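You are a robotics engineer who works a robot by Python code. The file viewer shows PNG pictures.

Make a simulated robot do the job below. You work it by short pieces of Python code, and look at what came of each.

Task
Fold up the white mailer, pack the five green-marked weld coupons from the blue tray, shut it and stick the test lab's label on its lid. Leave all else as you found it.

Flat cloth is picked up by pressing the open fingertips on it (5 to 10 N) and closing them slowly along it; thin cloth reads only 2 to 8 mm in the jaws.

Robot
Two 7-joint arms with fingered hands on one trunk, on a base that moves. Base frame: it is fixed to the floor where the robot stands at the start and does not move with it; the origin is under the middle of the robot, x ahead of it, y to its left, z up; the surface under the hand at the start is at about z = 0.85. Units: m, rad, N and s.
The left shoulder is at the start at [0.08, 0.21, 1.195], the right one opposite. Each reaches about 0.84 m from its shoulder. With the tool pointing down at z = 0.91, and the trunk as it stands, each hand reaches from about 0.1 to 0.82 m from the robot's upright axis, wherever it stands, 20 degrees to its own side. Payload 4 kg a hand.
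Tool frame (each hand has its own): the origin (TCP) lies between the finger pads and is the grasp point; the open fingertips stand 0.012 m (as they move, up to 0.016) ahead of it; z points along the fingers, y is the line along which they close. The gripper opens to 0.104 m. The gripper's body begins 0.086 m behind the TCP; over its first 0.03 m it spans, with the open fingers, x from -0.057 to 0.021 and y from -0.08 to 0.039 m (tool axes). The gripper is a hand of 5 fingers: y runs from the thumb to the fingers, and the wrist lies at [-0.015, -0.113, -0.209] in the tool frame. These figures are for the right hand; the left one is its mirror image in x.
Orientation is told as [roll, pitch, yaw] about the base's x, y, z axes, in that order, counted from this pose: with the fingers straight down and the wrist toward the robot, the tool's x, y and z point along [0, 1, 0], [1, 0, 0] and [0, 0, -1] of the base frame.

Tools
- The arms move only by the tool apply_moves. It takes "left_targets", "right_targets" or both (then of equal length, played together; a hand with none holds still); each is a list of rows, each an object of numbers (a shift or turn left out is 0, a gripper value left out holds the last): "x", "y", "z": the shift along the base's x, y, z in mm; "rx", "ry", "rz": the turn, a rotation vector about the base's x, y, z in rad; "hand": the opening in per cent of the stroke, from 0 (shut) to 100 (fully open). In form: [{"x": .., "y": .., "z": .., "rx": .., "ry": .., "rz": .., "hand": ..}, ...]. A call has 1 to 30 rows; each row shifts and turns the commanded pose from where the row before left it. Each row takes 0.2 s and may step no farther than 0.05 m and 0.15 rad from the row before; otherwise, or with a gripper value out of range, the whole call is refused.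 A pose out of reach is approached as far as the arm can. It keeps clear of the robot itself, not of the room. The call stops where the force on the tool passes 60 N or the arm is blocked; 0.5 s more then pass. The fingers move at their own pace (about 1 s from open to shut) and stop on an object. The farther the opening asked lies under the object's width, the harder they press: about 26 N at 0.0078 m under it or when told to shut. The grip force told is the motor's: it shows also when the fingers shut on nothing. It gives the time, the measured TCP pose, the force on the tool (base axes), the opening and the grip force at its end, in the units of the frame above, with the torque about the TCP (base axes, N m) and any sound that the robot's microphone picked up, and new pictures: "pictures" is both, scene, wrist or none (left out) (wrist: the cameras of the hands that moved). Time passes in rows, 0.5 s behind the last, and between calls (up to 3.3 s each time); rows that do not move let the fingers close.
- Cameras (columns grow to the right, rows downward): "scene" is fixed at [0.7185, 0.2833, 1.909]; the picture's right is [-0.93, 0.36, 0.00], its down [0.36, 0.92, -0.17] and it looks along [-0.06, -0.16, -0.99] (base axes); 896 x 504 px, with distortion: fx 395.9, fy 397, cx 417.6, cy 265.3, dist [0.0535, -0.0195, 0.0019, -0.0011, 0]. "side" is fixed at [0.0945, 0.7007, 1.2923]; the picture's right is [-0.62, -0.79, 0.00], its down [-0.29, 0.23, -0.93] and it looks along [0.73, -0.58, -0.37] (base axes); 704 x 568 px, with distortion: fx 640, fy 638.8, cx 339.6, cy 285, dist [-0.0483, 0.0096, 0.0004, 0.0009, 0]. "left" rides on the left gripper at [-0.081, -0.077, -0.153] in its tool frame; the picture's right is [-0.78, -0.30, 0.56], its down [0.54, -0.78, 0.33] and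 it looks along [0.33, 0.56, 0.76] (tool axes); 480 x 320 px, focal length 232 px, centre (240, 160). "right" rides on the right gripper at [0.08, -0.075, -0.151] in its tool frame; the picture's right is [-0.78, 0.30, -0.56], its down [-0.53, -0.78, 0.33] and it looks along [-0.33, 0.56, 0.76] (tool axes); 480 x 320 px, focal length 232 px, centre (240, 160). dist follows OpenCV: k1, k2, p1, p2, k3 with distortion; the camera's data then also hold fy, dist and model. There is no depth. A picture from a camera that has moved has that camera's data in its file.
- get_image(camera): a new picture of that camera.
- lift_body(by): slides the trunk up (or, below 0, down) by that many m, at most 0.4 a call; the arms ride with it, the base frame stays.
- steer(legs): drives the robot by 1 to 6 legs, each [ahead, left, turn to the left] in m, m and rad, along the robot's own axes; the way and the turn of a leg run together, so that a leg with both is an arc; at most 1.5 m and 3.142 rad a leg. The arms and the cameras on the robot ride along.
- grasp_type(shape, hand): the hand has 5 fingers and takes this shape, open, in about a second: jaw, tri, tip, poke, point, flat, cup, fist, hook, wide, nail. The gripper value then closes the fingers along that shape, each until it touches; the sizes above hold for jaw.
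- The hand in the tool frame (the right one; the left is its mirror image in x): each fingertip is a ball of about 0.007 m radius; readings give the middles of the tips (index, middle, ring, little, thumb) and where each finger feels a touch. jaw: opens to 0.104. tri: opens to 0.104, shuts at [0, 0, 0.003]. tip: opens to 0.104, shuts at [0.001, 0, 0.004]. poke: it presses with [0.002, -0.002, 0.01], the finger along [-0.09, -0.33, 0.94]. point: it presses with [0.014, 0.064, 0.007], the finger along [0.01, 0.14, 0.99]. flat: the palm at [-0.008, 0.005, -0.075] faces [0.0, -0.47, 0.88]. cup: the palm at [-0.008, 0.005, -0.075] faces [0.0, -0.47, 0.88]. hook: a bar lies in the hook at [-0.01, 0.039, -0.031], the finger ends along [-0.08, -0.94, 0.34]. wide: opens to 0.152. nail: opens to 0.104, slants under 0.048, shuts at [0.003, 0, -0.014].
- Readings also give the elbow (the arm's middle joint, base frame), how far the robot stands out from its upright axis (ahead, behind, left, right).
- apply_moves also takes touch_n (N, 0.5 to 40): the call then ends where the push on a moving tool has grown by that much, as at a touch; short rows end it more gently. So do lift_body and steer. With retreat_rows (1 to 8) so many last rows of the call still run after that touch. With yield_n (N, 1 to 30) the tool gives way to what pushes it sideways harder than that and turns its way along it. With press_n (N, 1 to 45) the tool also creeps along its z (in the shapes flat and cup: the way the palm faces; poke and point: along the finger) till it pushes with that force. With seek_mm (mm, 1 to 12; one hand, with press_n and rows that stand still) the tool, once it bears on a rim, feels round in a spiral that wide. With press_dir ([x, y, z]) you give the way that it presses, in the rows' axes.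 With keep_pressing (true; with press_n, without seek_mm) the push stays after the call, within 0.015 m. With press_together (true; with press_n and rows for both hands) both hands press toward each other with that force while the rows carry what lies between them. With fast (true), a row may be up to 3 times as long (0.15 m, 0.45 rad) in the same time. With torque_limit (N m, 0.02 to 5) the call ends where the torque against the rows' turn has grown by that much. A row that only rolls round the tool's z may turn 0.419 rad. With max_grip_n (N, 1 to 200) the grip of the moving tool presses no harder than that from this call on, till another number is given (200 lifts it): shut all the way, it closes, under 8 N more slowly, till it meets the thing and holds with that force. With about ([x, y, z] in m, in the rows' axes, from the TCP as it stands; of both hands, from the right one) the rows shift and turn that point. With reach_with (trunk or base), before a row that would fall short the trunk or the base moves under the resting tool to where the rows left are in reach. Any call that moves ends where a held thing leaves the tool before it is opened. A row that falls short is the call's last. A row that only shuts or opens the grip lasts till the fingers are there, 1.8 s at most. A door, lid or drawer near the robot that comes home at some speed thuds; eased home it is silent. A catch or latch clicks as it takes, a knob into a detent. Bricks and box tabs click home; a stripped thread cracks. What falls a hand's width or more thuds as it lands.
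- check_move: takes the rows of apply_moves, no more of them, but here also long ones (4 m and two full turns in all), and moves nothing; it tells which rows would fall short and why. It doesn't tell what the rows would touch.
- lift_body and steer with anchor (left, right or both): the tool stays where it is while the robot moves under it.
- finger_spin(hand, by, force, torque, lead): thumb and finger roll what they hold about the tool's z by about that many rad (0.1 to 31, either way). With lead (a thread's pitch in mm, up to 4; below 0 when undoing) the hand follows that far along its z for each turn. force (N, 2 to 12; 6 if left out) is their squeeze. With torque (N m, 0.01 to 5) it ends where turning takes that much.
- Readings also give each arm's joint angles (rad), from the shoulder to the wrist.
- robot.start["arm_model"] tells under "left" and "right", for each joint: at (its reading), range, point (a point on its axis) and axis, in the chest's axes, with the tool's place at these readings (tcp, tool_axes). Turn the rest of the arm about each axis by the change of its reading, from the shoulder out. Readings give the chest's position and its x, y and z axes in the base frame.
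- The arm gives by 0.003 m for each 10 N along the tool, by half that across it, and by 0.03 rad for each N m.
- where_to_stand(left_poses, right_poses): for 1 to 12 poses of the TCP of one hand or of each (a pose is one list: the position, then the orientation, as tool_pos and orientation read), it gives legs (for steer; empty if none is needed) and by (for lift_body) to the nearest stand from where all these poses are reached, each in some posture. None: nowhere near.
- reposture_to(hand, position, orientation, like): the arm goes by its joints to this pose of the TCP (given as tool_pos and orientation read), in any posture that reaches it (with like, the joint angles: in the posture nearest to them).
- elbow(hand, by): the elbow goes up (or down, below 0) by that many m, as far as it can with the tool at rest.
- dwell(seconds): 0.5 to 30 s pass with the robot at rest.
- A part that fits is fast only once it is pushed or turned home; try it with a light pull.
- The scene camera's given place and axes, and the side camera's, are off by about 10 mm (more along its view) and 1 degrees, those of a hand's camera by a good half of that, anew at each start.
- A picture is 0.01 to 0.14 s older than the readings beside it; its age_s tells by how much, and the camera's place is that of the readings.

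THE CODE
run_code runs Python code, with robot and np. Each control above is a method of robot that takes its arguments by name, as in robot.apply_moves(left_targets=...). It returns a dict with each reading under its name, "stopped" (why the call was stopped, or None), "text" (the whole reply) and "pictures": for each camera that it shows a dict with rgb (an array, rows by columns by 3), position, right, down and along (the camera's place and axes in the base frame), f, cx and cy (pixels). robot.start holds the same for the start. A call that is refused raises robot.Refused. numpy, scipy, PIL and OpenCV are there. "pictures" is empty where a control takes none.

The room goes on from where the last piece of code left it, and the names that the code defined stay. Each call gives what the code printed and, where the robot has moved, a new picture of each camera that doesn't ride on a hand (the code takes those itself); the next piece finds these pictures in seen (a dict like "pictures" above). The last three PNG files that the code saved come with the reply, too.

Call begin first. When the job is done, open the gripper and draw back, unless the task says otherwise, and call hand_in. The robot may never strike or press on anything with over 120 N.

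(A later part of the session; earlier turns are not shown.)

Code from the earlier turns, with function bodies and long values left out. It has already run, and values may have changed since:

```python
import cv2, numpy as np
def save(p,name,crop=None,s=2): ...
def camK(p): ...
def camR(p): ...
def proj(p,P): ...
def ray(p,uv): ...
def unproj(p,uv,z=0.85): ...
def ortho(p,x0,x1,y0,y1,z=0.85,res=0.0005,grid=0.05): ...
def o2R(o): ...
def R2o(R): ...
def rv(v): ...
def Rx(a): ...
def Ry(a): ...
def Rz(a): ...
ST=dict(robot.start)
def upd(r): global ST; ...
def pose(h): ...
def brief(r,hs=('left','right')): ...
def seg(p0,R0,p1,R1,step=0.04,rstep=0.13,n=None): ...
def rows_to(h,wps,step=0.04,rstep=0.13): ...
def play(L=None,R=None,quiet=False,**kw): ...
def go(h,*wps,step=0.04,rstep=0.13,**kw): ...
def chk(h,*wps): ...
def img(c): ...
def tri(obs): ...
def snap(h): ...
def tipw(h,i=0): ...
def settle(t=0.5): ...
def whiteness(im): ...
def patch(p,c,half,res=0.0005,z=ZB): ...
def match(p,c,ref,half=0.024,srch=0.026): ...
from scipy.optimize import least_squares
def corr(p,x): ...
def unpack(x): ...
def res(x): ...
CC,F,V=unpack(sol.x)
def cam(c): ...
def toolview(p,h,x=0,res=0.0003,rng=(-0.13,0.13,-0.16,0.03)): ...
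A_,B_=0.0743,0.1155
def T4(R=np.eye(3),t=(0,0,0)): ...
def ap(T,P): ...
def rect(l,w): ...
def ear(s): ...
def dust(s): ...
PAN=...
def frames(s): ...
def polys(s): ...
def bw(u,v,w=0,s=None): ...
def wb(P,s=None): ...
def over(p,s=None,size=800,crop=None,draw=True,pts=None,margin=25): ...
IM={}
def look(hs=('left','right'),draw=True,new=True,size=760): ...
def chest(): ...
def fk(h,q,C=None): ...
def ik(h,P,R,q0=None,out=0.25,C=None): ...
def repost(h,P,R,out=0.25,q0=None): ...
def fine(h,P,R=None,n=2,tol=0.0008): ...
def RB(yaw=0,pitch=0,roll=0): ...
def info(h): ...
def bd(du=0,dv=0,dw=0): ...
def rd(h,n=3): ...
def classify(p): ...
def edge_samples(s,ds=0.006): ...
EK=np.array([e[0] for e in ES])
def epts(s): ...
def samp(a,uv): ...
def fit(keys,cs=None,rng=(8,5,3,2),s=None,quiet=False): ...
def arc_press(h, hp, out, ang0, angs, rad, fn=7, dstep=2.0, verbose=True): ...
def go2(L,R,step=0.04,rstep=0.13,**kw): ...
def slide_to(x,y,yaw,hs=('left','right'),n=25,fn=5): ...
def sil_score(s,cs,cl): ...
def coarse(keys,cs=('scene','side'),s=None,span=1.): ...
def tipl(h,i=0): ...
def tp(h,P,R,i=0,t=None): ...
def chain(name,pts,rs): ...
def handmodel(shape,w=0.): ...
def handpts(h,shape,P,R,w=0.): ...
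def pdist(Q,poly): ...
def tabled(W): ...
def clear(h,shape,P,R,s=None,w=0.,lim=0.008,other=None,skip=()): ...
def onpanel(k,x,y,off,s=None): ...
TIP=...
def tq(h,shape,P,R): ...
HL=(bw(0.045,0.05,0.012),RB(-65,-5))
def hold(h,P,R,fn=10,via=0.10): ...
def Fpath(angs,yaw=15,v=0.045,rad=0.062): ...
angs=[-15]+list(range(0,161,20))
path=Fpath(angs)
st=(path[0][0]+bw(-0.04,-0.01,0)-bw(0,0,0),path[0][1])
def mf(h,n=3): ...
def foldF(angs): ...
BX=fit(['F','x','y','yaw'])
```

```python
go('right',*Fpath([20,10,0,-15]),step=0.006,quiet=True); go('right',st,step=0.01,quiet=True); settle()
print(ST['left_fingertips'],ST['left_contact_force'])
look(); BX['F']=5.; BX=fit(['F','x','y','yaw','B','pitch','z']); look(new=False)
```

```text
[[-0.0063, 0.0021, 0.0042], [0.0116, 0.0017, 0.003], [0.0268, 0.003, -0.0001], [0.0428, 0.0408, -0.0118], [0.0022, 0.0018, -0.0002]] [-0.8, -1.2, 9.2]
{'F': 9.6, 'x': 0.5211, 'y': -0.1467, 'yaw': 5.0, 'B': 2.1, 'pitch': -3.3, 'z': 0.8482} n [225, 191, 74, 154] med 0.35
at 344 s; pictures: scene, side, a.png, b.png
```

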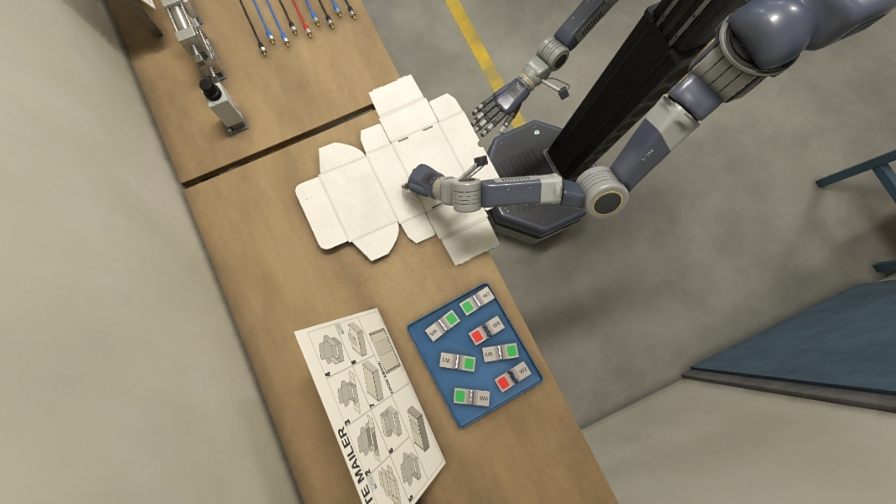

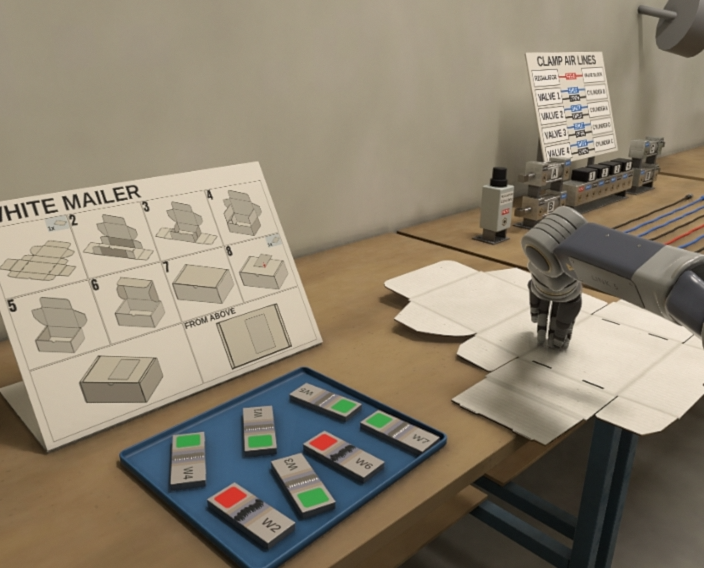

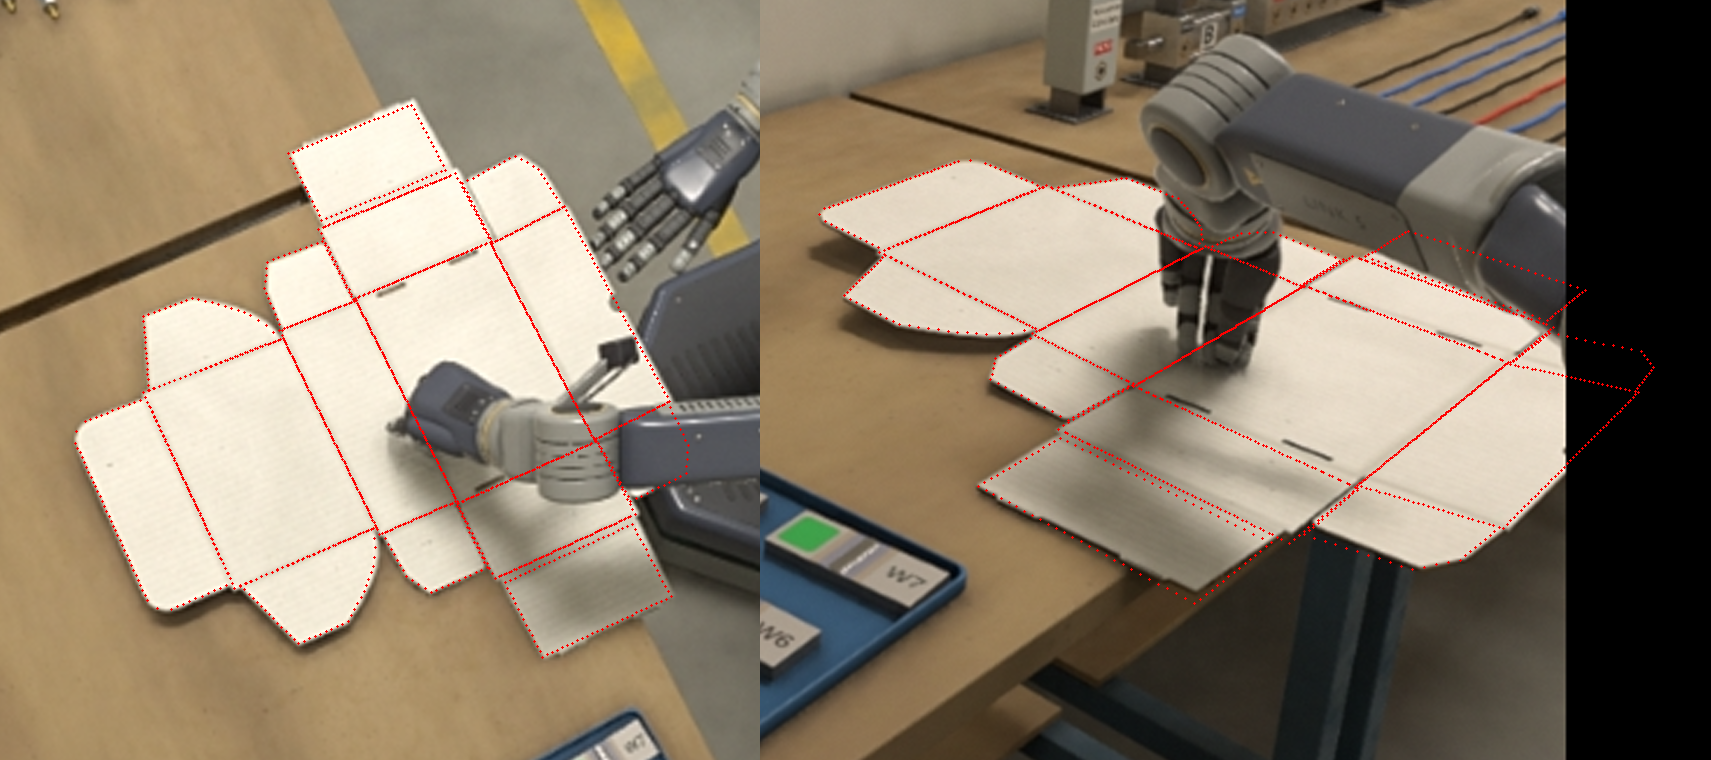

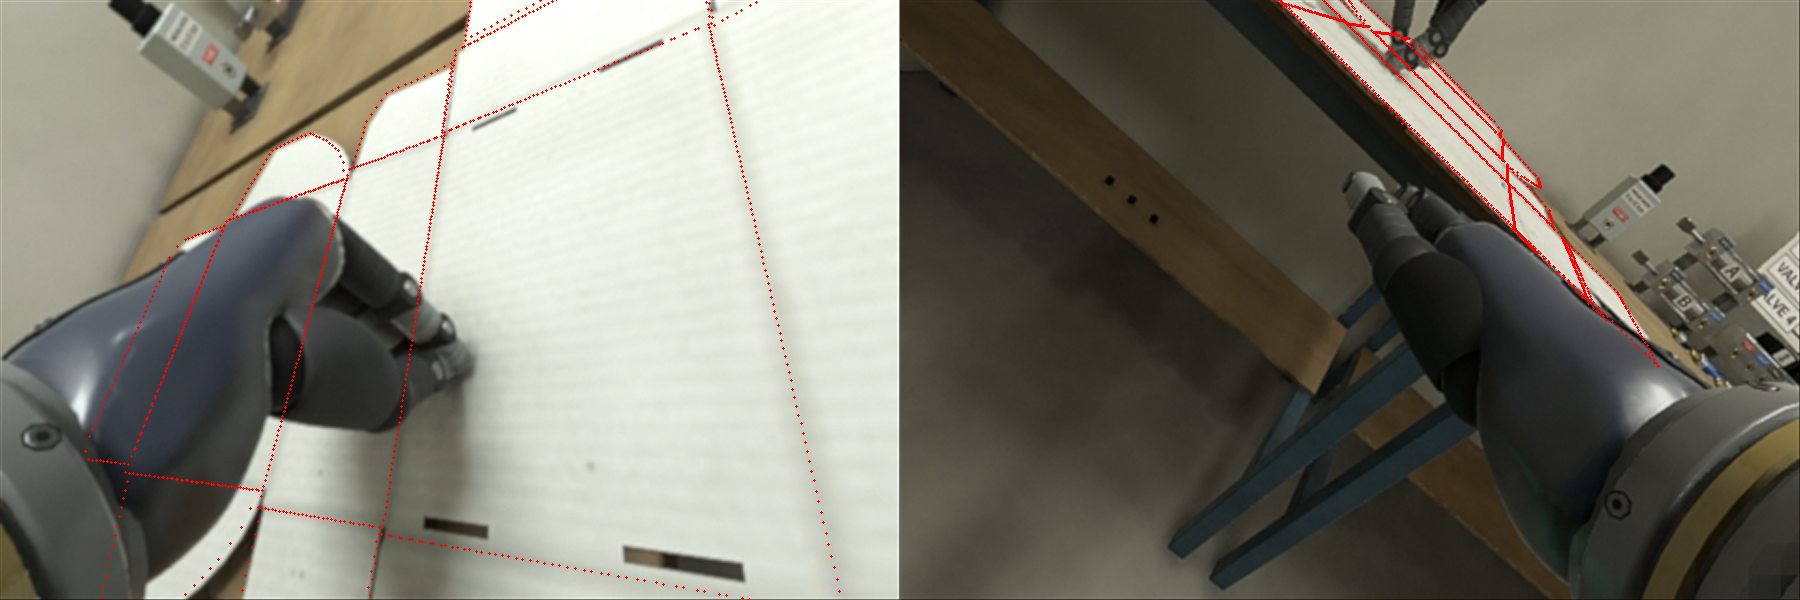

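```python
BX.update(pitch=0.,z=0.8515,B=5.,F=5.); BX=fit(['F','x','y','yaw','B','lid','T'])
play(L=[{'z':10}]*3,quiet=True); play(L=[{'hand':50}]*2,quiet=True); play(L=[{'hand':0}]*2,quiet=True); print(ST['left_fingertips'])
HL=(bw(0.012,0.03,0.012),RB(-65,-5)); hold('left',*HL,fn=25,via=0.03)
go('right',*Fpath([-15]),step=0.01,quiet=True)
foldF([0,15,30,45,60,75,90])
BX['F']=90.; look(('right',)); 
save(over(IM['right'],size=600),'c.png',None,1)
foldF([80,70,60,50,40,30])
look(); BX['F']=50.; BX=coarse(['F']); BX=fit(['F','x','y','yaw']); look(new=False)
```

```text
{'F': 1.1, 'x': 0.521, 'y': -0.1469, 'yaw': 5.0, 'B': 5.4, 'lid': 0.4, 'T': -0.2} n [228, 194, 74, 109] med 0.27
[[-0.0054, 0.005, 0.0053], [0.0111, 0.0055, 0.0029], [0.0275, 0.0035, -0.0005], [0.0423, 0.0067, -0.0135], [0.0008, -0.001, 0.0023]]
t=352.7 stop=stopped in row 11 (left hand): the force on the tool changed by as much as was asked; the commanded pose now lies on the row's line, as far along as the tool got
 l p=[0.529, -0.1176, 0.865] o=[-0.3, -5.2, -60.1] F=[0.2, -0.4, 0.5] w=0.0 g=25.7
  > left joints allow a turn about the tool's z of: [1.047, -2.967]
  > stopped in row 11 (left hand): the force on the tool changed by as much as was asked; the commanded pose now lies on the row's line, as far along as the tool got
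left tcp(box) [0.0125 0.0268 0.0138] tips [[0.0083, 0.0226, 0.0114], [0.0265, 0.027, 0.0112], [0.0169, 0.0251, 0.0142]] F [-1.7, -0.5, 25.0]
[0.2055, 0.1295, 1.0394] [0.356, 0.752, -0.96, 1.087, 1.115, -1.007, -0.81]
0 tip ang 2 F [-1.27  0.29 -1.52] M 0.084 [None, [-0.0108, 0.0923, -0.0451], None, None, None]
15 tip ang 14 F [ 0.36 -1.1  -3.29] M 0.209 [None, [-0.0111, 0.0947, -0.0424], None, None, None]
30 tip ang 30 F [-1.32 -1.18 -3.84] M 0.249 [None, [-0.0109, 0.0995, -0.0362], None, None, None]
45 tip ang 44 F [-1.93 -0.21 -4.57] M 0.321 [None, [-0.0146, 0.1136, -0.0192], None, None, None]
60 tip ang 62 F [-2.93  0.11 -3.53] M 0.289 [None, [-0.0148, 0.1159, -0.0216], None, None, None]
75 tip ang 75 F [-3.3   1.18 -1.63] M 0.231 [None, [-0.015, 0.1139, -0.0181], None, None, None]
90 tip ang 94 F [-2.72 -0.69 -0.2 ] M 0.185 [None, [-0.0163, 0.1149, -0.0203], None, None, None]
80 tip ang 75 F [-1.45  0.7   0.18] M 0.075 [None, [-0.0149, 0.1117, -0.0173], None, None, None]
70 tip ang 69 F [-0.85  0.14  0.11] M 0.042 [None, [-0.0149, 0.1145, -0.018], None, None, None]
60 tip ang 62 F [-0.24  0.16  0.02] M 0.012 None
50 tip ang 51 F [ 0.22  0.34 -0.18] M -0.001 None
40 tip ang 41 F [-0.09 -0.11  0.01] M 0.003 None
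30 tip ang 32 F [-0.09  0.07  0.11] M -0.004 None
{'F': 105.0, 'x': 0.5213, 'y': -0.1454, 'yaw': 5.1} n [229, 114, 58, 1] med 0.59
at 383 s; pictures: scene, side, c.png, a.png, b.png
```

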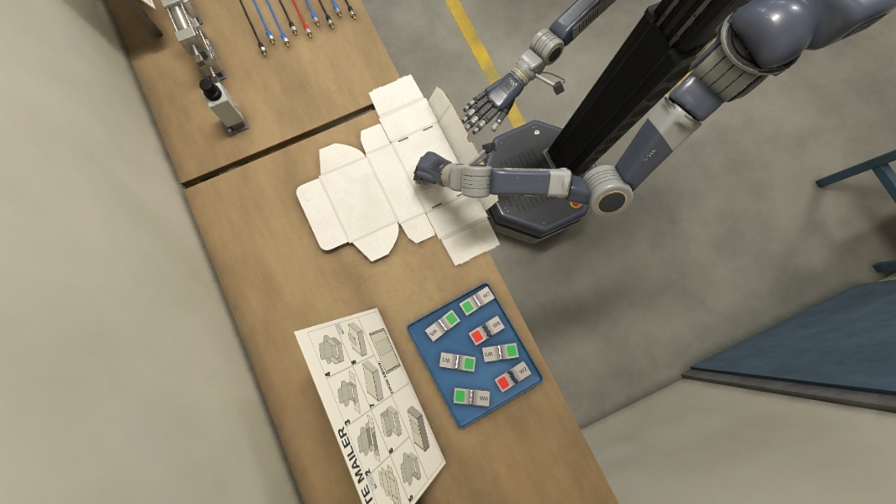

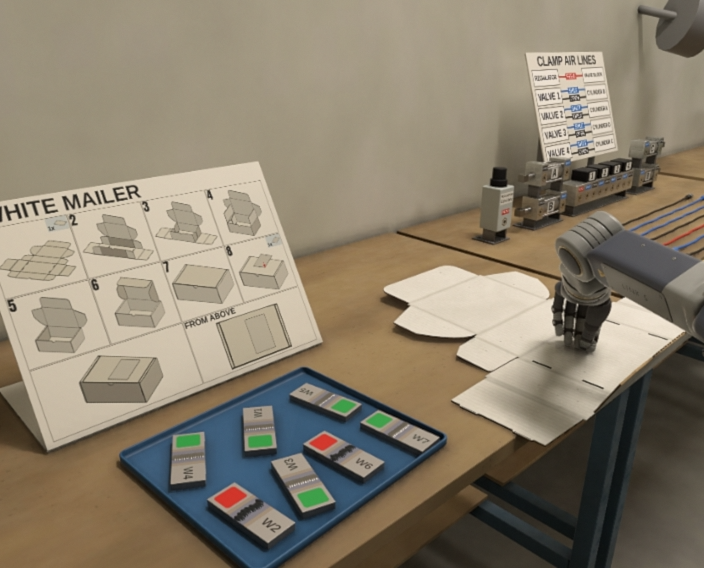

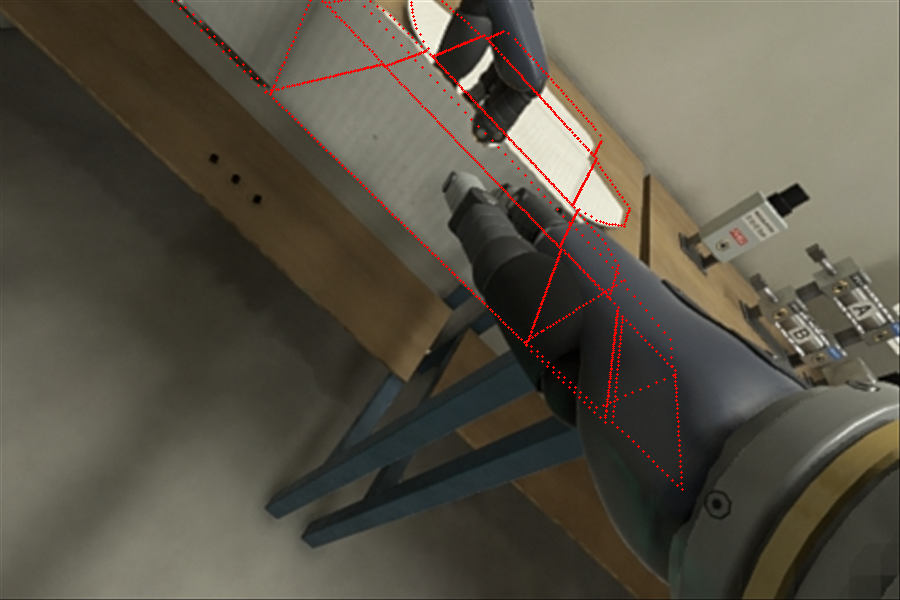

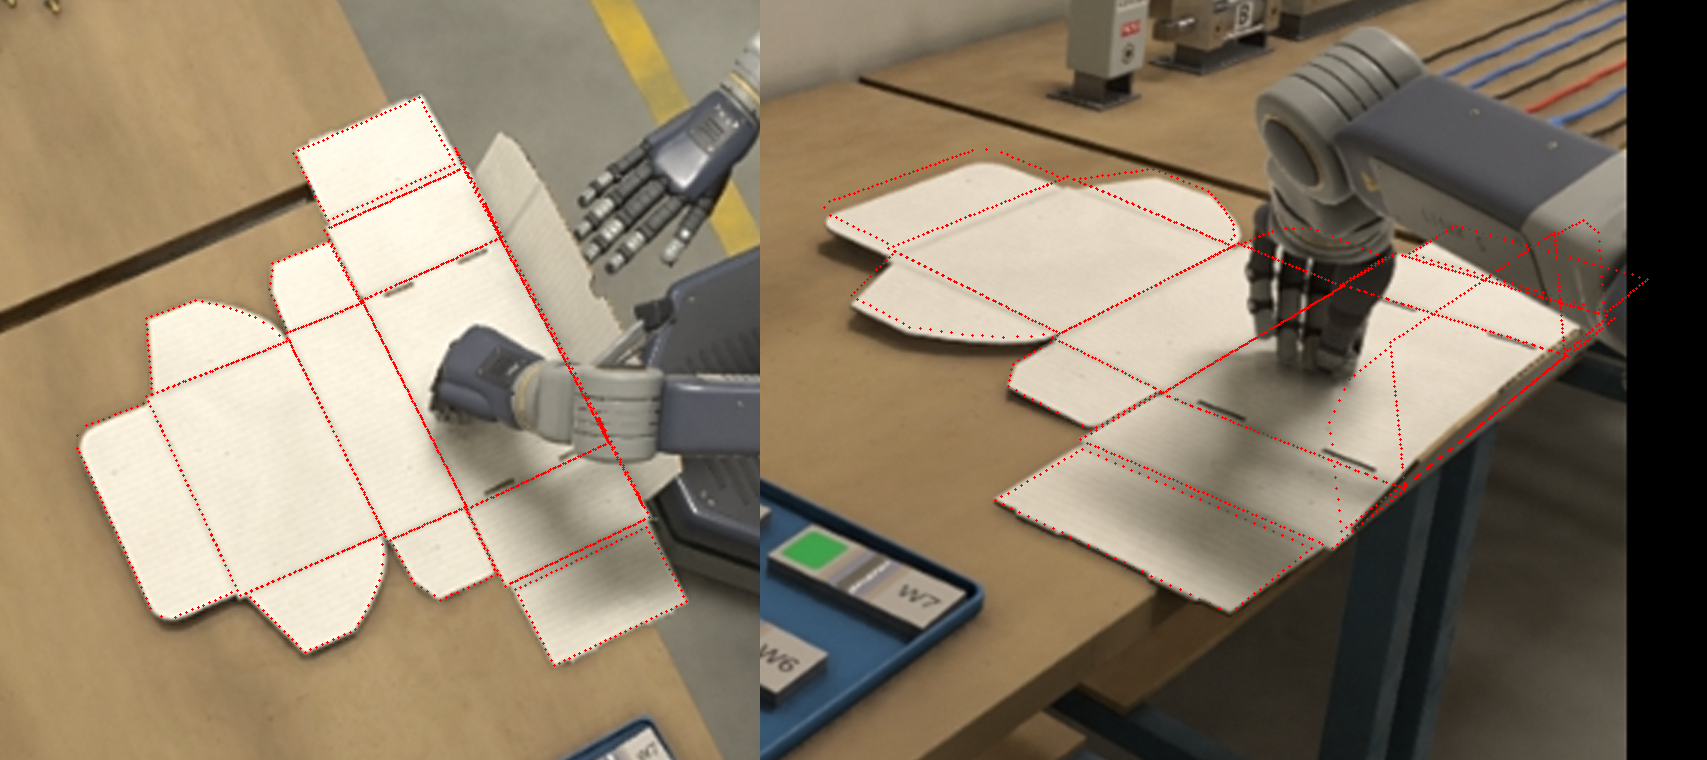

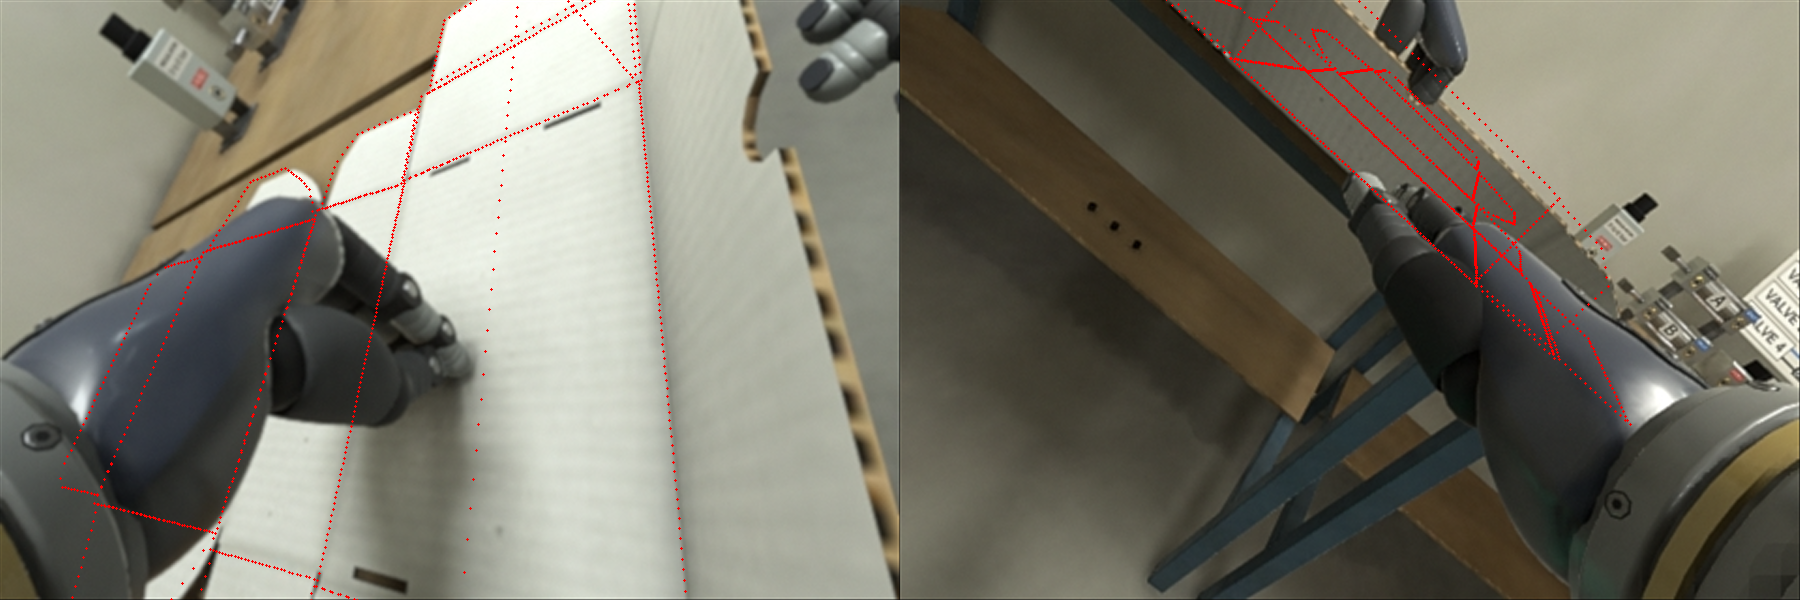

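```python
def shape_of(h): 
    s=ST[h+'_shape']; return {'tri':'jaw','wide':'jaw','cup':'flat','fist':'poke'}.get(s,s)
def occl(p,P,s,own):
    Fm=frames(s); C=p['position']; vis=np.ones(len(P),bool)
    for k in PAN:
        Ti=np.linalg.inv(Fm[k]); c=ap(Ti,C)[0]; Q=ap(Ti,P)
        t=c[2]/(c[2]-Q[:,2]+1e-12); X=c+(Q-c)*t[:,None]; X[:,2]=0
        hit=(t>0)&(t<1)&(abs(Q[:,2])>0.003)&(pdist(X,PAN[k][3])<0.0005)&(own!=k); vis&=~hit
    D=P-C; Ln=np.linalg.norm(D,axis=1); D=D/Ln[:,None]
    for h,(W,r) in p.get('hands',{}).items():
        V=W-C; t=D@V.T; d2=(V*V).sum(1)[None]-t*t
        vis&=~((d2<(r+0.005)**2)&(t>0.03)&(t<Ln[:,None])).any(1)
    return vis
def armpts(h):
    n,W,r=handpts(h,shape_of(h),*pose(h),w=ST[h+'_width'] if shape_of(h) in('jaw','tip','nail') else 0); m=n!='cam'
    T,pts=fk(h,ST[h+'_joint angles']); E=[pts[1]+(pts[3]-pts[1])*t for t in np.linspace(0,1,10)]+[pts[3]+(pts[5]-pts[3])*t for t in np.linspace(0,1,12)]
    return np.vstack([W[m][::2],E]),np.r_[r[m][::2],np.full(len(E),0.055)]
def cam(c):
    p=corr(img(c),CC[c]); p['hands']={h:armpts(h) for h in('left','right')}; return p
def gfit(keys,cs=None,rng=(6,4,2.5,1.5),s=None,quiet=False,thr=14,only=None):
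    s=dict(s or BX); cs=cs or list(IM); G={c:cv2.GaussianBlur(IM[c]['rgb'],(0,0),0.7).astype(np.float32) for c in cs}
    sc=np.array([0.001 if k in ('x','y','z') else 1. for k in keys])
    for r_ in rng:
        P,D=epts(s); obs=[]
        for c in cs:
            p=IM[c]; Hh,W=p['rgb'].shape[:2]
            uv=proj(p,P); t=proj(p,P+D*0.002)-uv; t/=np.linalg.norm(t,axis=1,keepdims=True)+1e-9; n=np.c_[-t[:,1],t[:,0]]
            ok=occl(p,P,s,EK)&(uv[:,0]>3)&(uv[:,1]>3)&(uv[:,0]<W-3)&(uv[:,1]<Hh-3)
            if only: ok&=np.isin(EK,only)
            rr=r_*(2 if W==480 else 1); o=np.arange(-rr,rr+0.01,0.25); q=uv[:,None]+n[:,None]*o[None,:,None]
            d=sum(samp(G[c],q+n[:,None]+t[:,None]*e)-samp(G[c],q-n[:,None]+t[:,None]*e) for e in(-1.5,0,1.5))/3
            g=np.abs(d).max(2); gw=g*(1-0.4*(o/rr)**2); j=gw.argmax(1); ok&=(g.max(1)>thr)&(j>0)&(j<len(o)-1)
            obs.append((p,ok,q[np.arange(len(j)),j][ok],n[ok],0.4 if W==480 else 1.))
        x0=np.array([s[k] for k in keys])
        def f(x):
            s2=dict(s); s2.update(zip(keys,x0+x*sc)); P,_=epts(s2)
            return np.concatenate([((proj(p,P[ok])-q)*n).sum(1)*wt for p,ok,q,n,wt in obs if ok.any()]+[x*0.05])
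        so=least_squares(f,np.zeros(len(keys)),loss='cauchy',f_scale=max(0.6,r_/4),max_nfev=15)
        s.update({k:float(v) for k,v in zip(keys,x0+so.x*sc)})
    if not quiet: print({k:round(s[k],4 if k in ('x','y','z') else 1) for k in keys},'n',[int(o[1].sum()) for o in obs],'med',round(float(np.median(abs(so.fun))),2))
    return s
def over(p,s=None,size=800,crop=None,draw=True,pts=None,margin=25):
    s=s or BX; PP=polys(s); Hh,W=p['rgb'].shape[:2]
    if crop is None:
        if W==480: crop=(0,0,480,320)
        else:
            uv=proj(p,np.vstack(list(PP.values()))); uv=np.clip(uv,0,[W,Hh]); c=(uv.max(0)+uv.min(0))/2; hw=max((uv.max(0)-uv.min(0))/2)+margin
            crop=(int(c[0]-hw),int(c[1]-hw),int(c[0]+hw),int(c[1]+hw))
    k=size/(crop[3]-crop[1]); M=np.array([[k,0,-k*crop[0]],[0,k,-k*crop[1]]])
    im=cv2.warpAffine(p['rgb'],M,(int((crop[2]-crop[0])*k),size),flags=cv2.INTER_CUBIC)
    if draw:
        P,_=epts(s); v=occl(p,P,s,EK)
        for q in (proj(p,P[v])-crop[:2])*k:
            if abs(q).max()<5000: cv2.circle(im,(int(round(q[0])),int(round(q[1]))),1,(255,0,0),-1)
    if pts is not None:
        for q in (proj(p,pts)-crop[:2])*k: cv2.circle(im,(int(round(q[0])),int(round(q[1]))),4,(0,200,0),1)
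    return im
def track(keys,hs=('left','right'),**kw):
    global BX
    IM.clear()
    for c in ('scene','side')+tuple(hs): IM[c]=cam(c)
    BX.update(kw); BX=gfit(keys); look(hs,new=False)
track(['F','x','y','yaw','B','lid'],F=60.,B=4.)
```

```text
{'F': 63.1, 'x': 0.5218, 'y': -0.1461, 'yaw': 4.9, 'B': 3.0, 'lid': 0.7} n [787, 414, 221, 88] med 0.44
at 383 s; pictures: a.png, b.png
```

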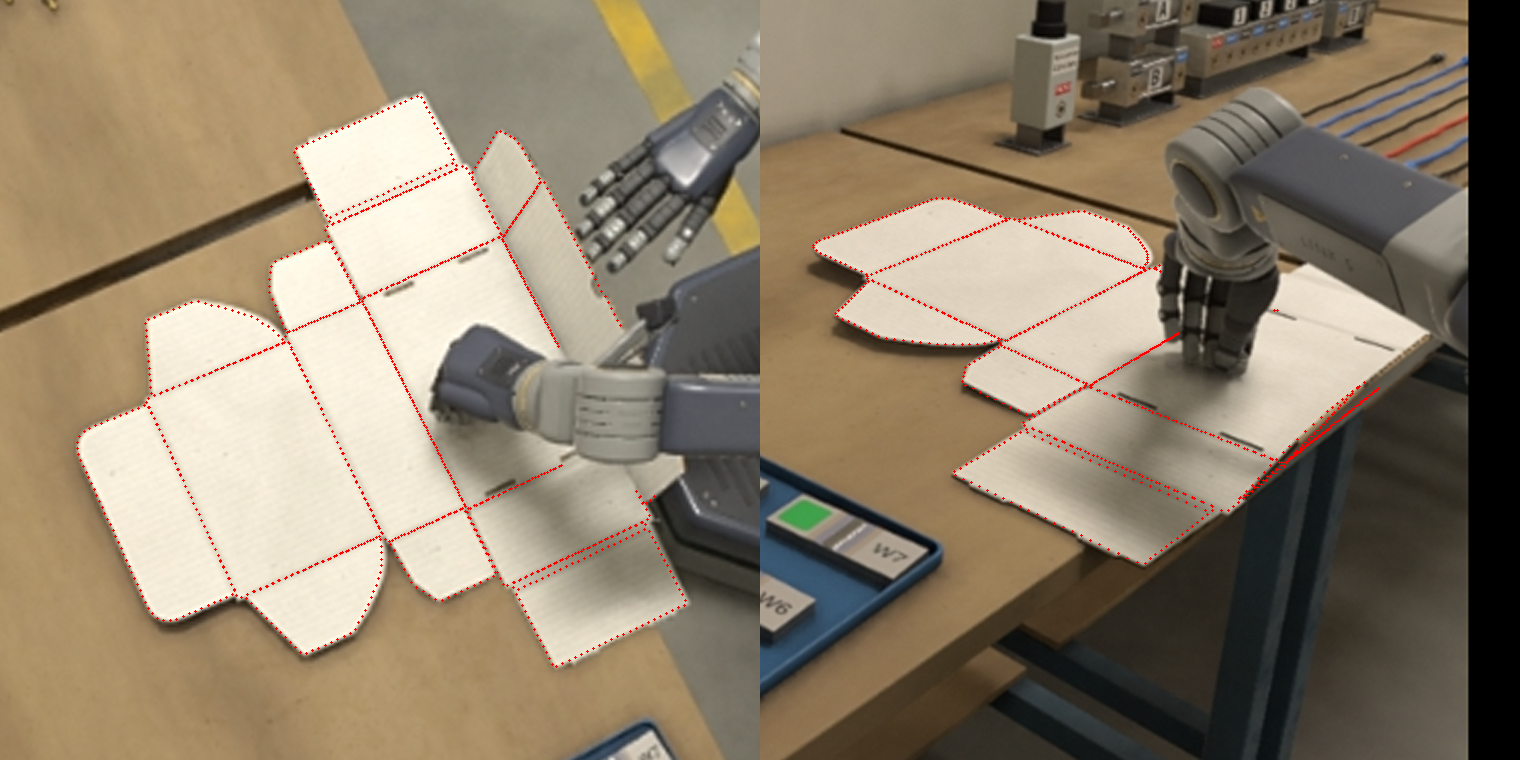

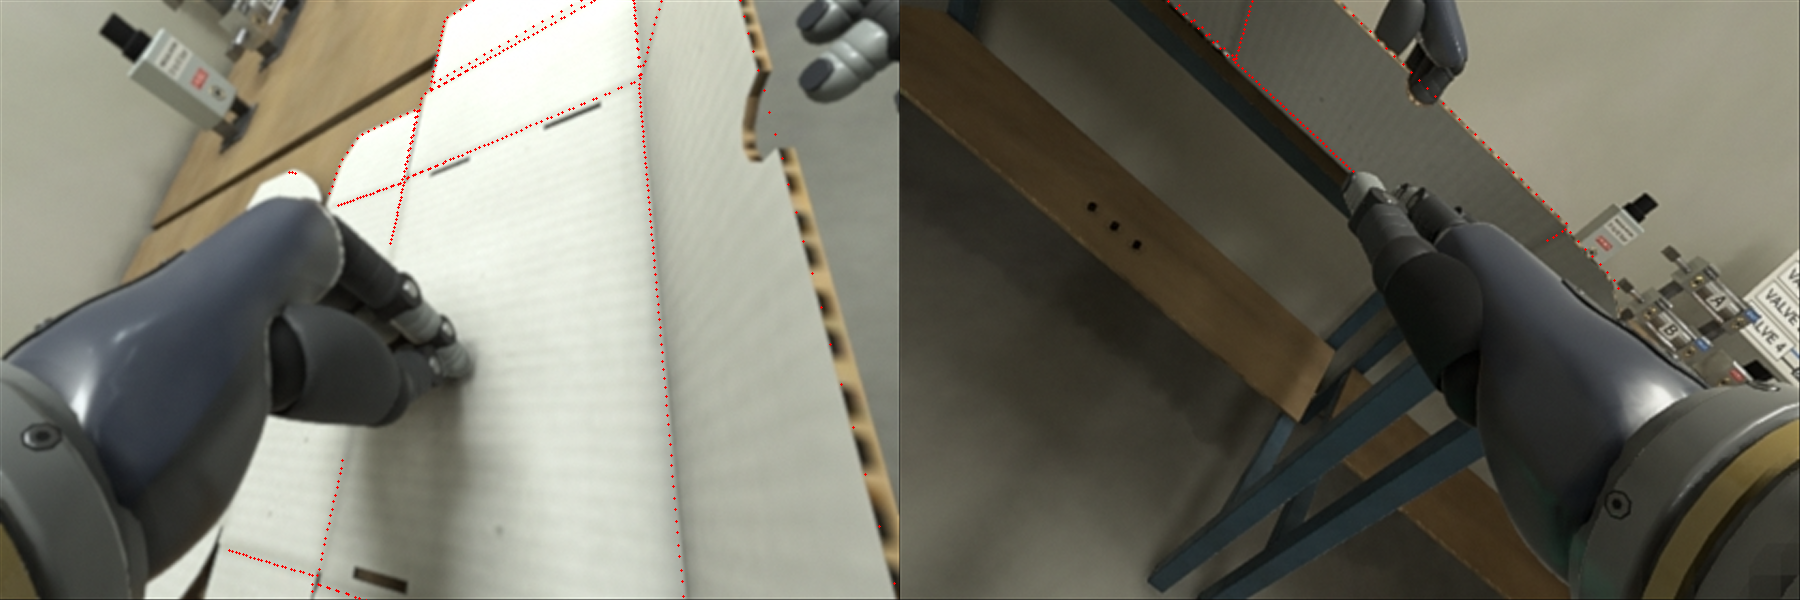

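```python
settle(30); track(['F','x','y','yaw','B','lid'])
def Rzy(z,y):
    z=np.array(z,float); z/=np.linalg.norm(z); y=np.array(y,float); y-=z*(y@z); y/=np.linalg.norm(y); return np.array([np.cross(y,z),y,z]).T
def lidpose(s,x=0.055,v=-0.112,tilt=15,off=0.):
    Fm=frames(s)['lid']; ex,ey,ez=Fm[:3,0],Fm[:3,1],Fm[:3,2]
    R=Rzy(ey*np.cos(np.radians(tilt))+ex*np.sin(np.radians(tilt))*0,-ez)
    return ap(Fm,[x,v,off])[0],R
def Cst(x,y,z,hd=4.): return T4(Rz(hd),(x,y,z))
def ikpath(h,poses,C=None,q0=None,out=0.25):
    q=q0
    for P,R in poses:
        q,e,el=ik(h,P,R,q0=q,C=C,out=out); print('  ',np.round(q,2),'err %.1f'%e,np.round(el,2))
HB=tq('left','point',bw(0.028,0.02,0.009),RB(-10,0))
ps=[]
for a in (18,40,60,80,100,115,125):
    s=dict(BX,B=a); P=lidpose(s); ps.append(P)
    print(a,clear('right','jaw',*P,s=s,w=0.01,other=('left','point',*HB)),'| L',clear('left','point',*HB,s=s))
for C in (Cst(0.12,-0.17,1.265),Cst(0.15,-0.17,1.3)):
    print('R'); ikpath('right',ps,C,q0=np.array([0.3,0.8,-0.6,1.0,0,-1.0,0])); print('L'); ikpath('left',[HB,tq('left','point',bw(-0.058,0.235,0.009),RB(-45,0))],C)
```

```text
{'F': 63.1, 'x': 0.5217, 'y': -0.1459, 'yaw': 4.9, 'B': 3.1, 'lid': 0.4} n [795, 410, 213, 88] med 0.46
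18 lid:idxT+2,midT+2,thumbT+3 dR:idxT+2,midT+2,thumbT+2 table:ring-5,palm-1,mid-0 | L base:idxT-1 table:idxT+2
40 lid:idxT+2,midT+2,thumbT+3 dR:thumbT+2,idxT+2,midT+2 | L base:idxT-1 table:idxT+2
60 lid:idxT+2,midT+2,thumbT+3 dR:thumbT+2,idxT+2,midT+2 | L base:idxT-1 table:idxT+2
80 lid:midT+2,idxT+2,thumbT+3 dR:thumbT+2,midT+2,idxT+2 | L base:idxT-1 table:idxT+2
100 lid:idxT+2,midT+2,thumbT+3 dR:idxT+2,midT+2,thumbT+2 | L base:idxT-1 table:idxT+2
115 lid:idxT+2,midT+2,thumbT+3 dR:idxT+2,midT+2,thumbT+2 | L base:idxT-1 table:idxT+2
125 iR:wrist+0 lid:idxT+2,midT+2,thumbT+3 dR:idxT+2,midT+2,thumbT+2 | L base:idxT-1 B:idx+8 lid:palm-2,mid-1,ring-1 T:wrist-1 table:idxT+2
R
   [ 0.36  0.81 -0.42  0.56  1.29 -1.37  1.03] err 0.0 [ 0.41 -0.44  1.05]
   [ 0.73  0.68 -0.94  1.01  1.62 -1.12  0.89] err 0.0 [ 0.34 -0.5   1.03]
   [ 1.06  0.64 -1.3   1.27  1.87 -0.9   0.56] err 0.0 [ 0.29 -0.53  1.02]
   [ 1.34  0.53 -1.5   1.4   2.07 -0.86  0.07] err 0.0 [ 0.24 -0.52  1.01]
   [ 1.55  0.59 -1.84  1.4   2.57 -0.88 -0.62] err 0.0 [ 0.21 -0.55  1.02]
   [ 1.67  0.5  -1.91  1.33  2.62 -1.1  -0.96] err 0.0 [ 0.19 -0.52  1.01]
   [ 1.7   0.46 -1.91  1.23  2.64 -1.27 -1.16] err 0.0 [ 0.19 -0.51  1.  ]
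L
   [-0.1  -0.13 -0.49  1.95 -0.32 -1.24  0.42] err 0.0 [0.13 0.06 0.97]
   [-0.65 -0.44  1.12  1.96  0.98 -1.46 -1.11] err 0.0 [0.06 0.1  1.  ]
R
   [ 0.37  0.69 -0.35  0.63  1.22 -1.37  0.99] err 0.0 [ 0.41 -0.43  1.06]
   [ 0.69  0.51 -0.72  1.05  1.43 -1.2   0.82] err 0.0 [ 0.34 -0.46  1.03]
   [ 1.06  0.39 -1.06  1.28  1.61 -1.07  0.5 ] err 0.0 [ 0.28 -0.47  1.02]
   [ 1.53  0.34 -1.53  1.39  1.9  -1.01  0.01] err 0.0 [ 0.23 -0.48  1.02]
   [ 1.68  0.57 -2.    1.36  2.62 -0.94 -0.76] err 0.0 [ 0.22 -0.54  1.05]
   [ 1.77  0.51 -2.07  1.26  2.69 -1.16 -1.09] err 0.0 [ 0.2  -0.53  1.04]
   [ 1.78  0.47 -2.07  1.16  2.71 -1.33 -1.29] err 0.0 [ 0.21 -0.51  1.04]
L
   [-0.05 -0.29 -0.53  1.93 -0.4  -1.08  0.44] err 0.0 [0.11 0.05 1.02]
   [-0.84 -0.86  0.93  1.92  1.23 -0.97 -1.04] err 0.0 [0.03 0.2  1.11]
at 413 s; pictures: scene, side, a.png, b.png
```

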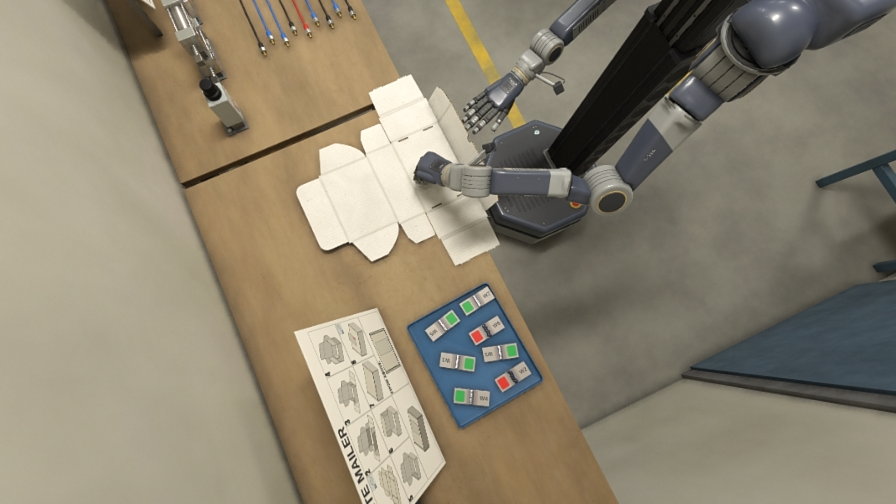

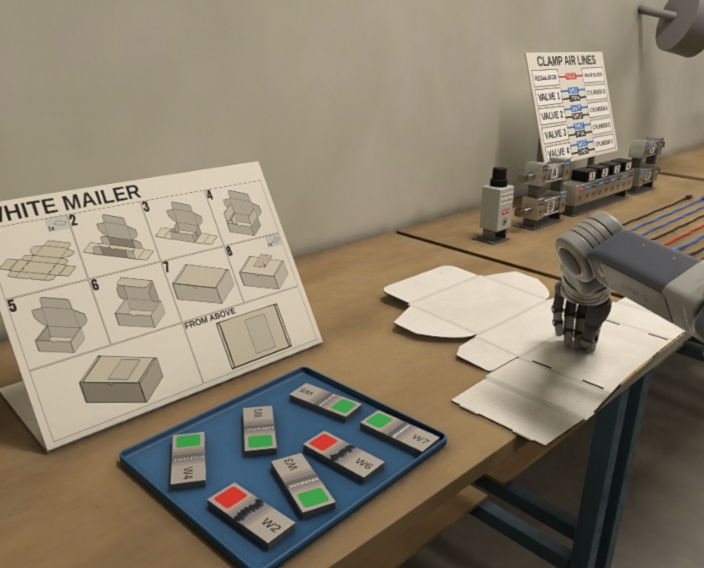

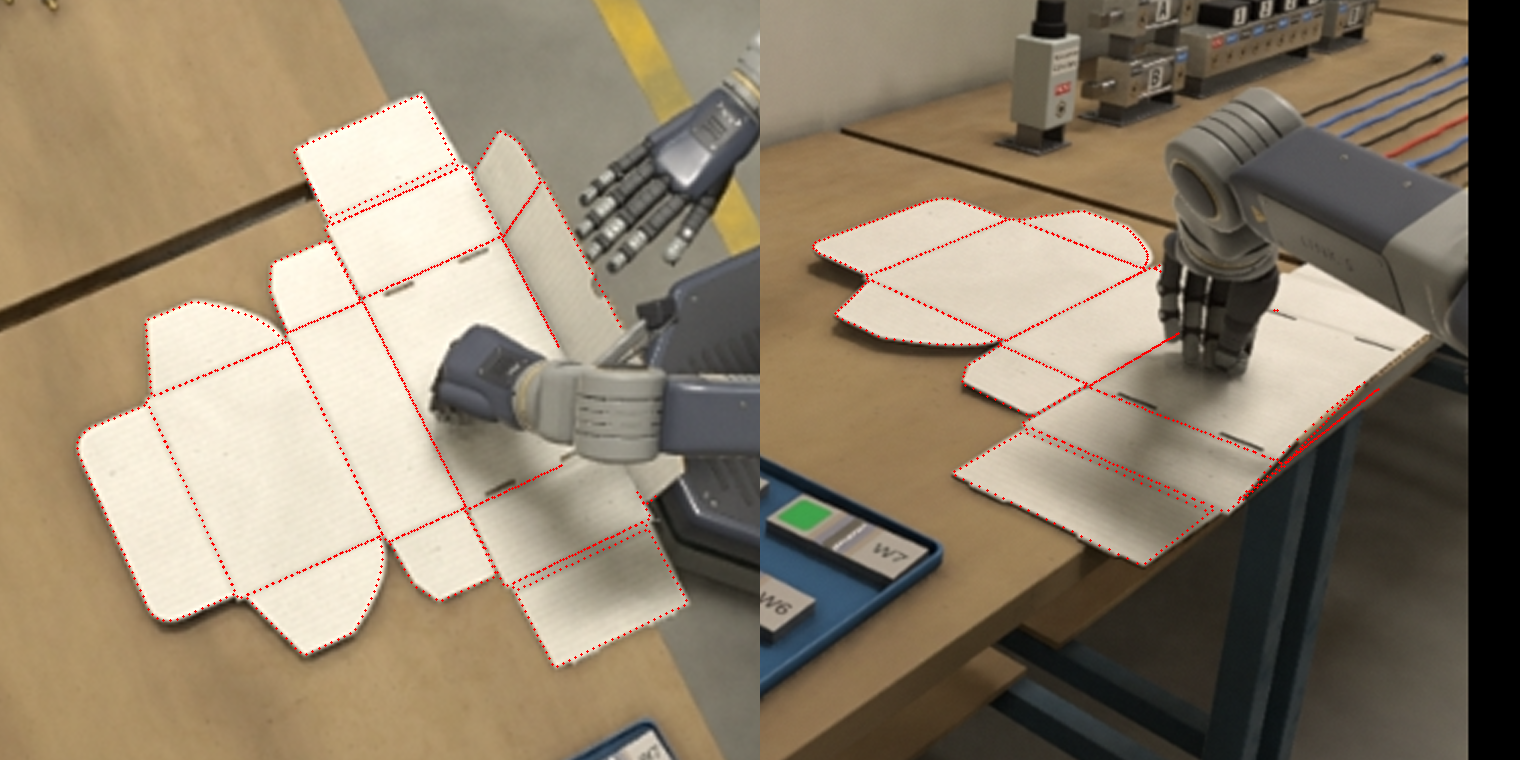

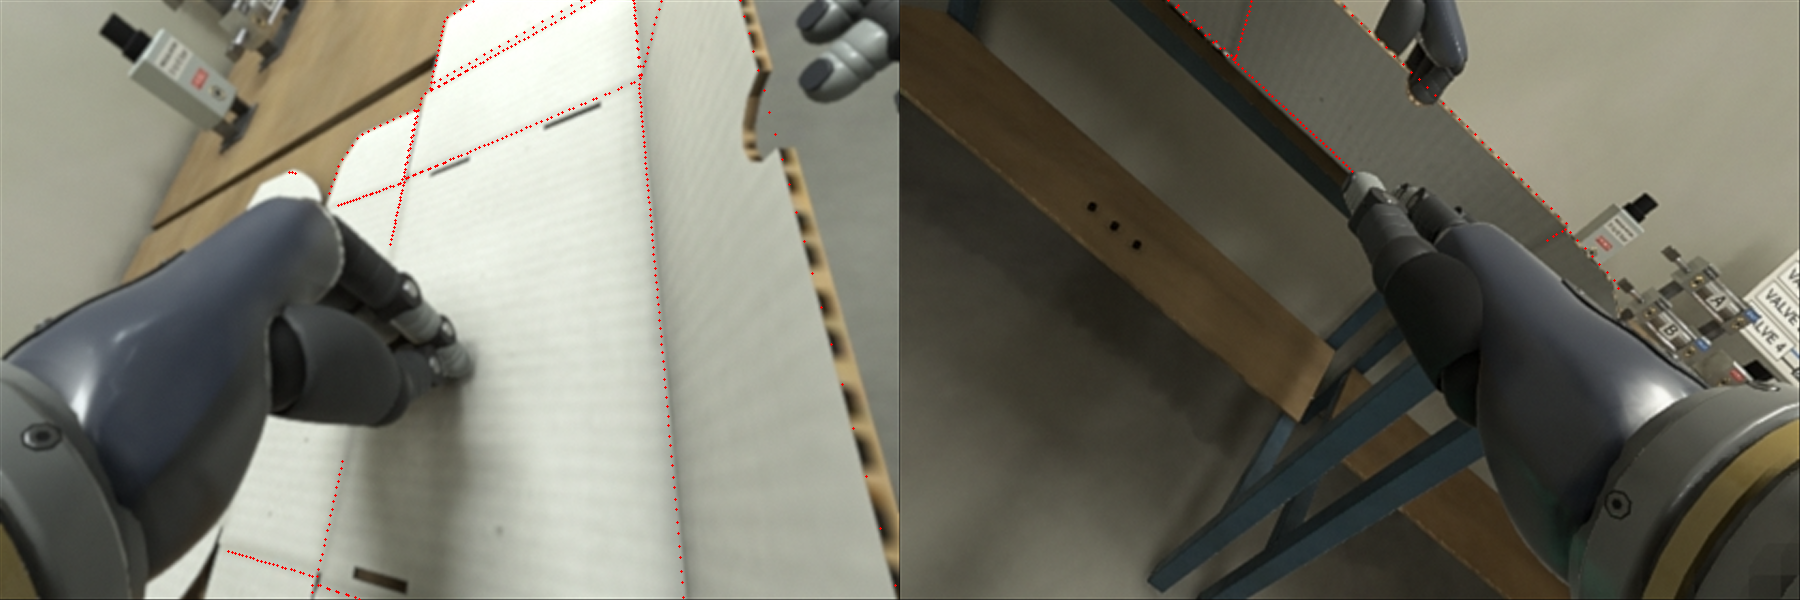

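```python
def touchpose(h,shape,R,s,panel,x,y,parts,side=-1,w=0.,gap=0.0015,ref=None):
    # place the hand so that ref (tool point) is over (x,y) of the panel and the named parts just touch the given face
    Fm=frames(s)[panel]; ez=Fm[:3,2]*side; ref=np.zeros(3) if ref is None else np.array(ref)*([-1,1,1] if h=='left' else [1,1,1])
    P=ap(Fm,[x,y,0])[0]-R@ref; n,W,r=handpts(h,shape,P,R,w); m=np.isin(n,parts)
    d=((W[m]-Fm[:3,3])@ez-r[m]).min(); return P+ez*(gap-d),R
def Bpose(a,s=None,w=0.03,x=0.062,v=-0.108):
    s=dict(s or BX,B=a); roll=np.interp(a+-s['pitch'],[15,60,125],[20,55,100]); t=np.radians(np.interp(a,[15,60,125],[10,0,-25]))
    Fm=frames(dict(s,B=roll+s['pitch'],lid=0))['lid']; ex,ey,ez=Fm[:3,0],Fm[:3,1],Fm[:3,2]
    R=Rzy(ey*np.cos(t)+ex*np.sin(t),-ez)
    return touchpose('right','jaw',R,s,'lid',x,v,['idxT','midT','ringT','litT'],w=w,ref=[-0.01,0.02,0.004]),s
for u0,yw,pt in ((0.022,-10,-5),(0.02,-30,-5),(0.015,-30,0),(0.015,-50,-5)):
    HB=tq('left','point',bw(u0,0.02,0.009),RB(yw,pt)); print(u0,yw,pt,clear('left','point',*HB,s=dict(BX,B=122),lim=0.015))
HB=tq('left','point',bw(0.02,0.02,0.009),RB(-25,-3))
ps=[]
for a in (22,40,60,80,100,115,125):
    P,s=Bpose(a); ps.append(P)
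    print(a,clear('right','jaw',*P,s=s,w=0.03,other=('left','point',*HB),lim=0.01))
SS=tq('left','point',bw(-0.058,0.235,0.009),RB(-70,0))
print(clear('left','point',*SS,lim=0.015))
for C in (Cst(0.10,-0.17,1.28),):
    print('R'); ikpath('right',ps,C,q0=np.array([0.3,0.8,-0.6,1.0,0,-1.0,0])); print('L'); ikpath('left',[HB,SS],C,q0=np.array([1,0.5,-1,1.9,0.5,-1,0]))
```

```text
0.022 -10 -5 base:idxT-1,idx+15 table:idxT+2
0.02 -30 -5 base:idxT-1,idx+15 lid:palm-1,lit+1,ring+4 dL:palm+3,lit+4 table:idxT+2
0.015 -30 0 base:idxT-1 lid:palm-4,lit-2,ring+1 dL:palm+3,lit+5,wrist+14 T:wrist+10 table:idxT+2
0.015 -50 -5 base:idxT-1,idx+15 B:lit-3,ring+3,palm+8 eBL:lit+9 lid:palm-13,lit-10,ring-9 dL:palm-14,wrist-7,lit-1 table:idxT+2
22 lid:midT+2,idxT+2,ringT+4 dR:idxT+0,midT+1,ringT+3
40 lid:midT+1,idxT+2,ringT+3 dR:midT+1,idxT+1,ringT+1
60 lid:midT+2,ringT+3,idxT+3 dR:ringT+1,lit+1,midT+1
80 lid:midT+4,ringT+5,idxT+7 dR:litT+0,lit+1,ringT+1
100 lid:midT+6,ringT+7 dR:litT+0,lit+1,ringT+2
115 lid:midT+7,ringT+8 dR:litT+0,thumb+2,lit+2
125 lid:midT+7,thumbT+9,ringT+9 dR:thumb-0,litT+0,ringT+2
iL:idxT-1
R
   [ 0.4   0.76 -0.48  0.62  1.43 -1.2   1.  ] err 0.0 [ 0.37 -0.44  1.05]
   [ 0.65  0.7  -0.84  0.92  1.64 -1.09  0.9 ] err 0.0 [ 0.34 -0.49  1.04]
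   [ 0.95  0.71 -1.22  1.2   1.84 -0.93  0.7 ] err 0.0 [ 0.3  -0.53  1.05]
   [ 1.19  0.69 -1.42  1.44  1.83 -0.87  0.51] err 0.0 [ 0.26 -0.55  1.05]
   [ 1.49  0.66 -1.66  1.65  1.8  -0.79  0.26] err 0.0 [ 0.2  -0.56  1.04]
   [ 1.59  0.92 -2.03  1.78  2.26 -0.45 -0.25] err 0.0 [ 0.19 -0.62  1.11]
   [ 1.66  0.97 -2.19  1.83  2.58 -0.36 -0.73] err 0.0 [ 0.17 -0.63  1.12]
L
   [ 0.58 -0.25 -0.83  1.9  -0.03 -1.04 -0.24] err 0.0 [0.08 0.   0.99]
   [ 1.62  0.32 -1.18  1.64  0.95 -1.75 -1.48] err 0.0 [0.13 0.13 0.99]
at 413 s; pictures: none, as the robot has not moved
```

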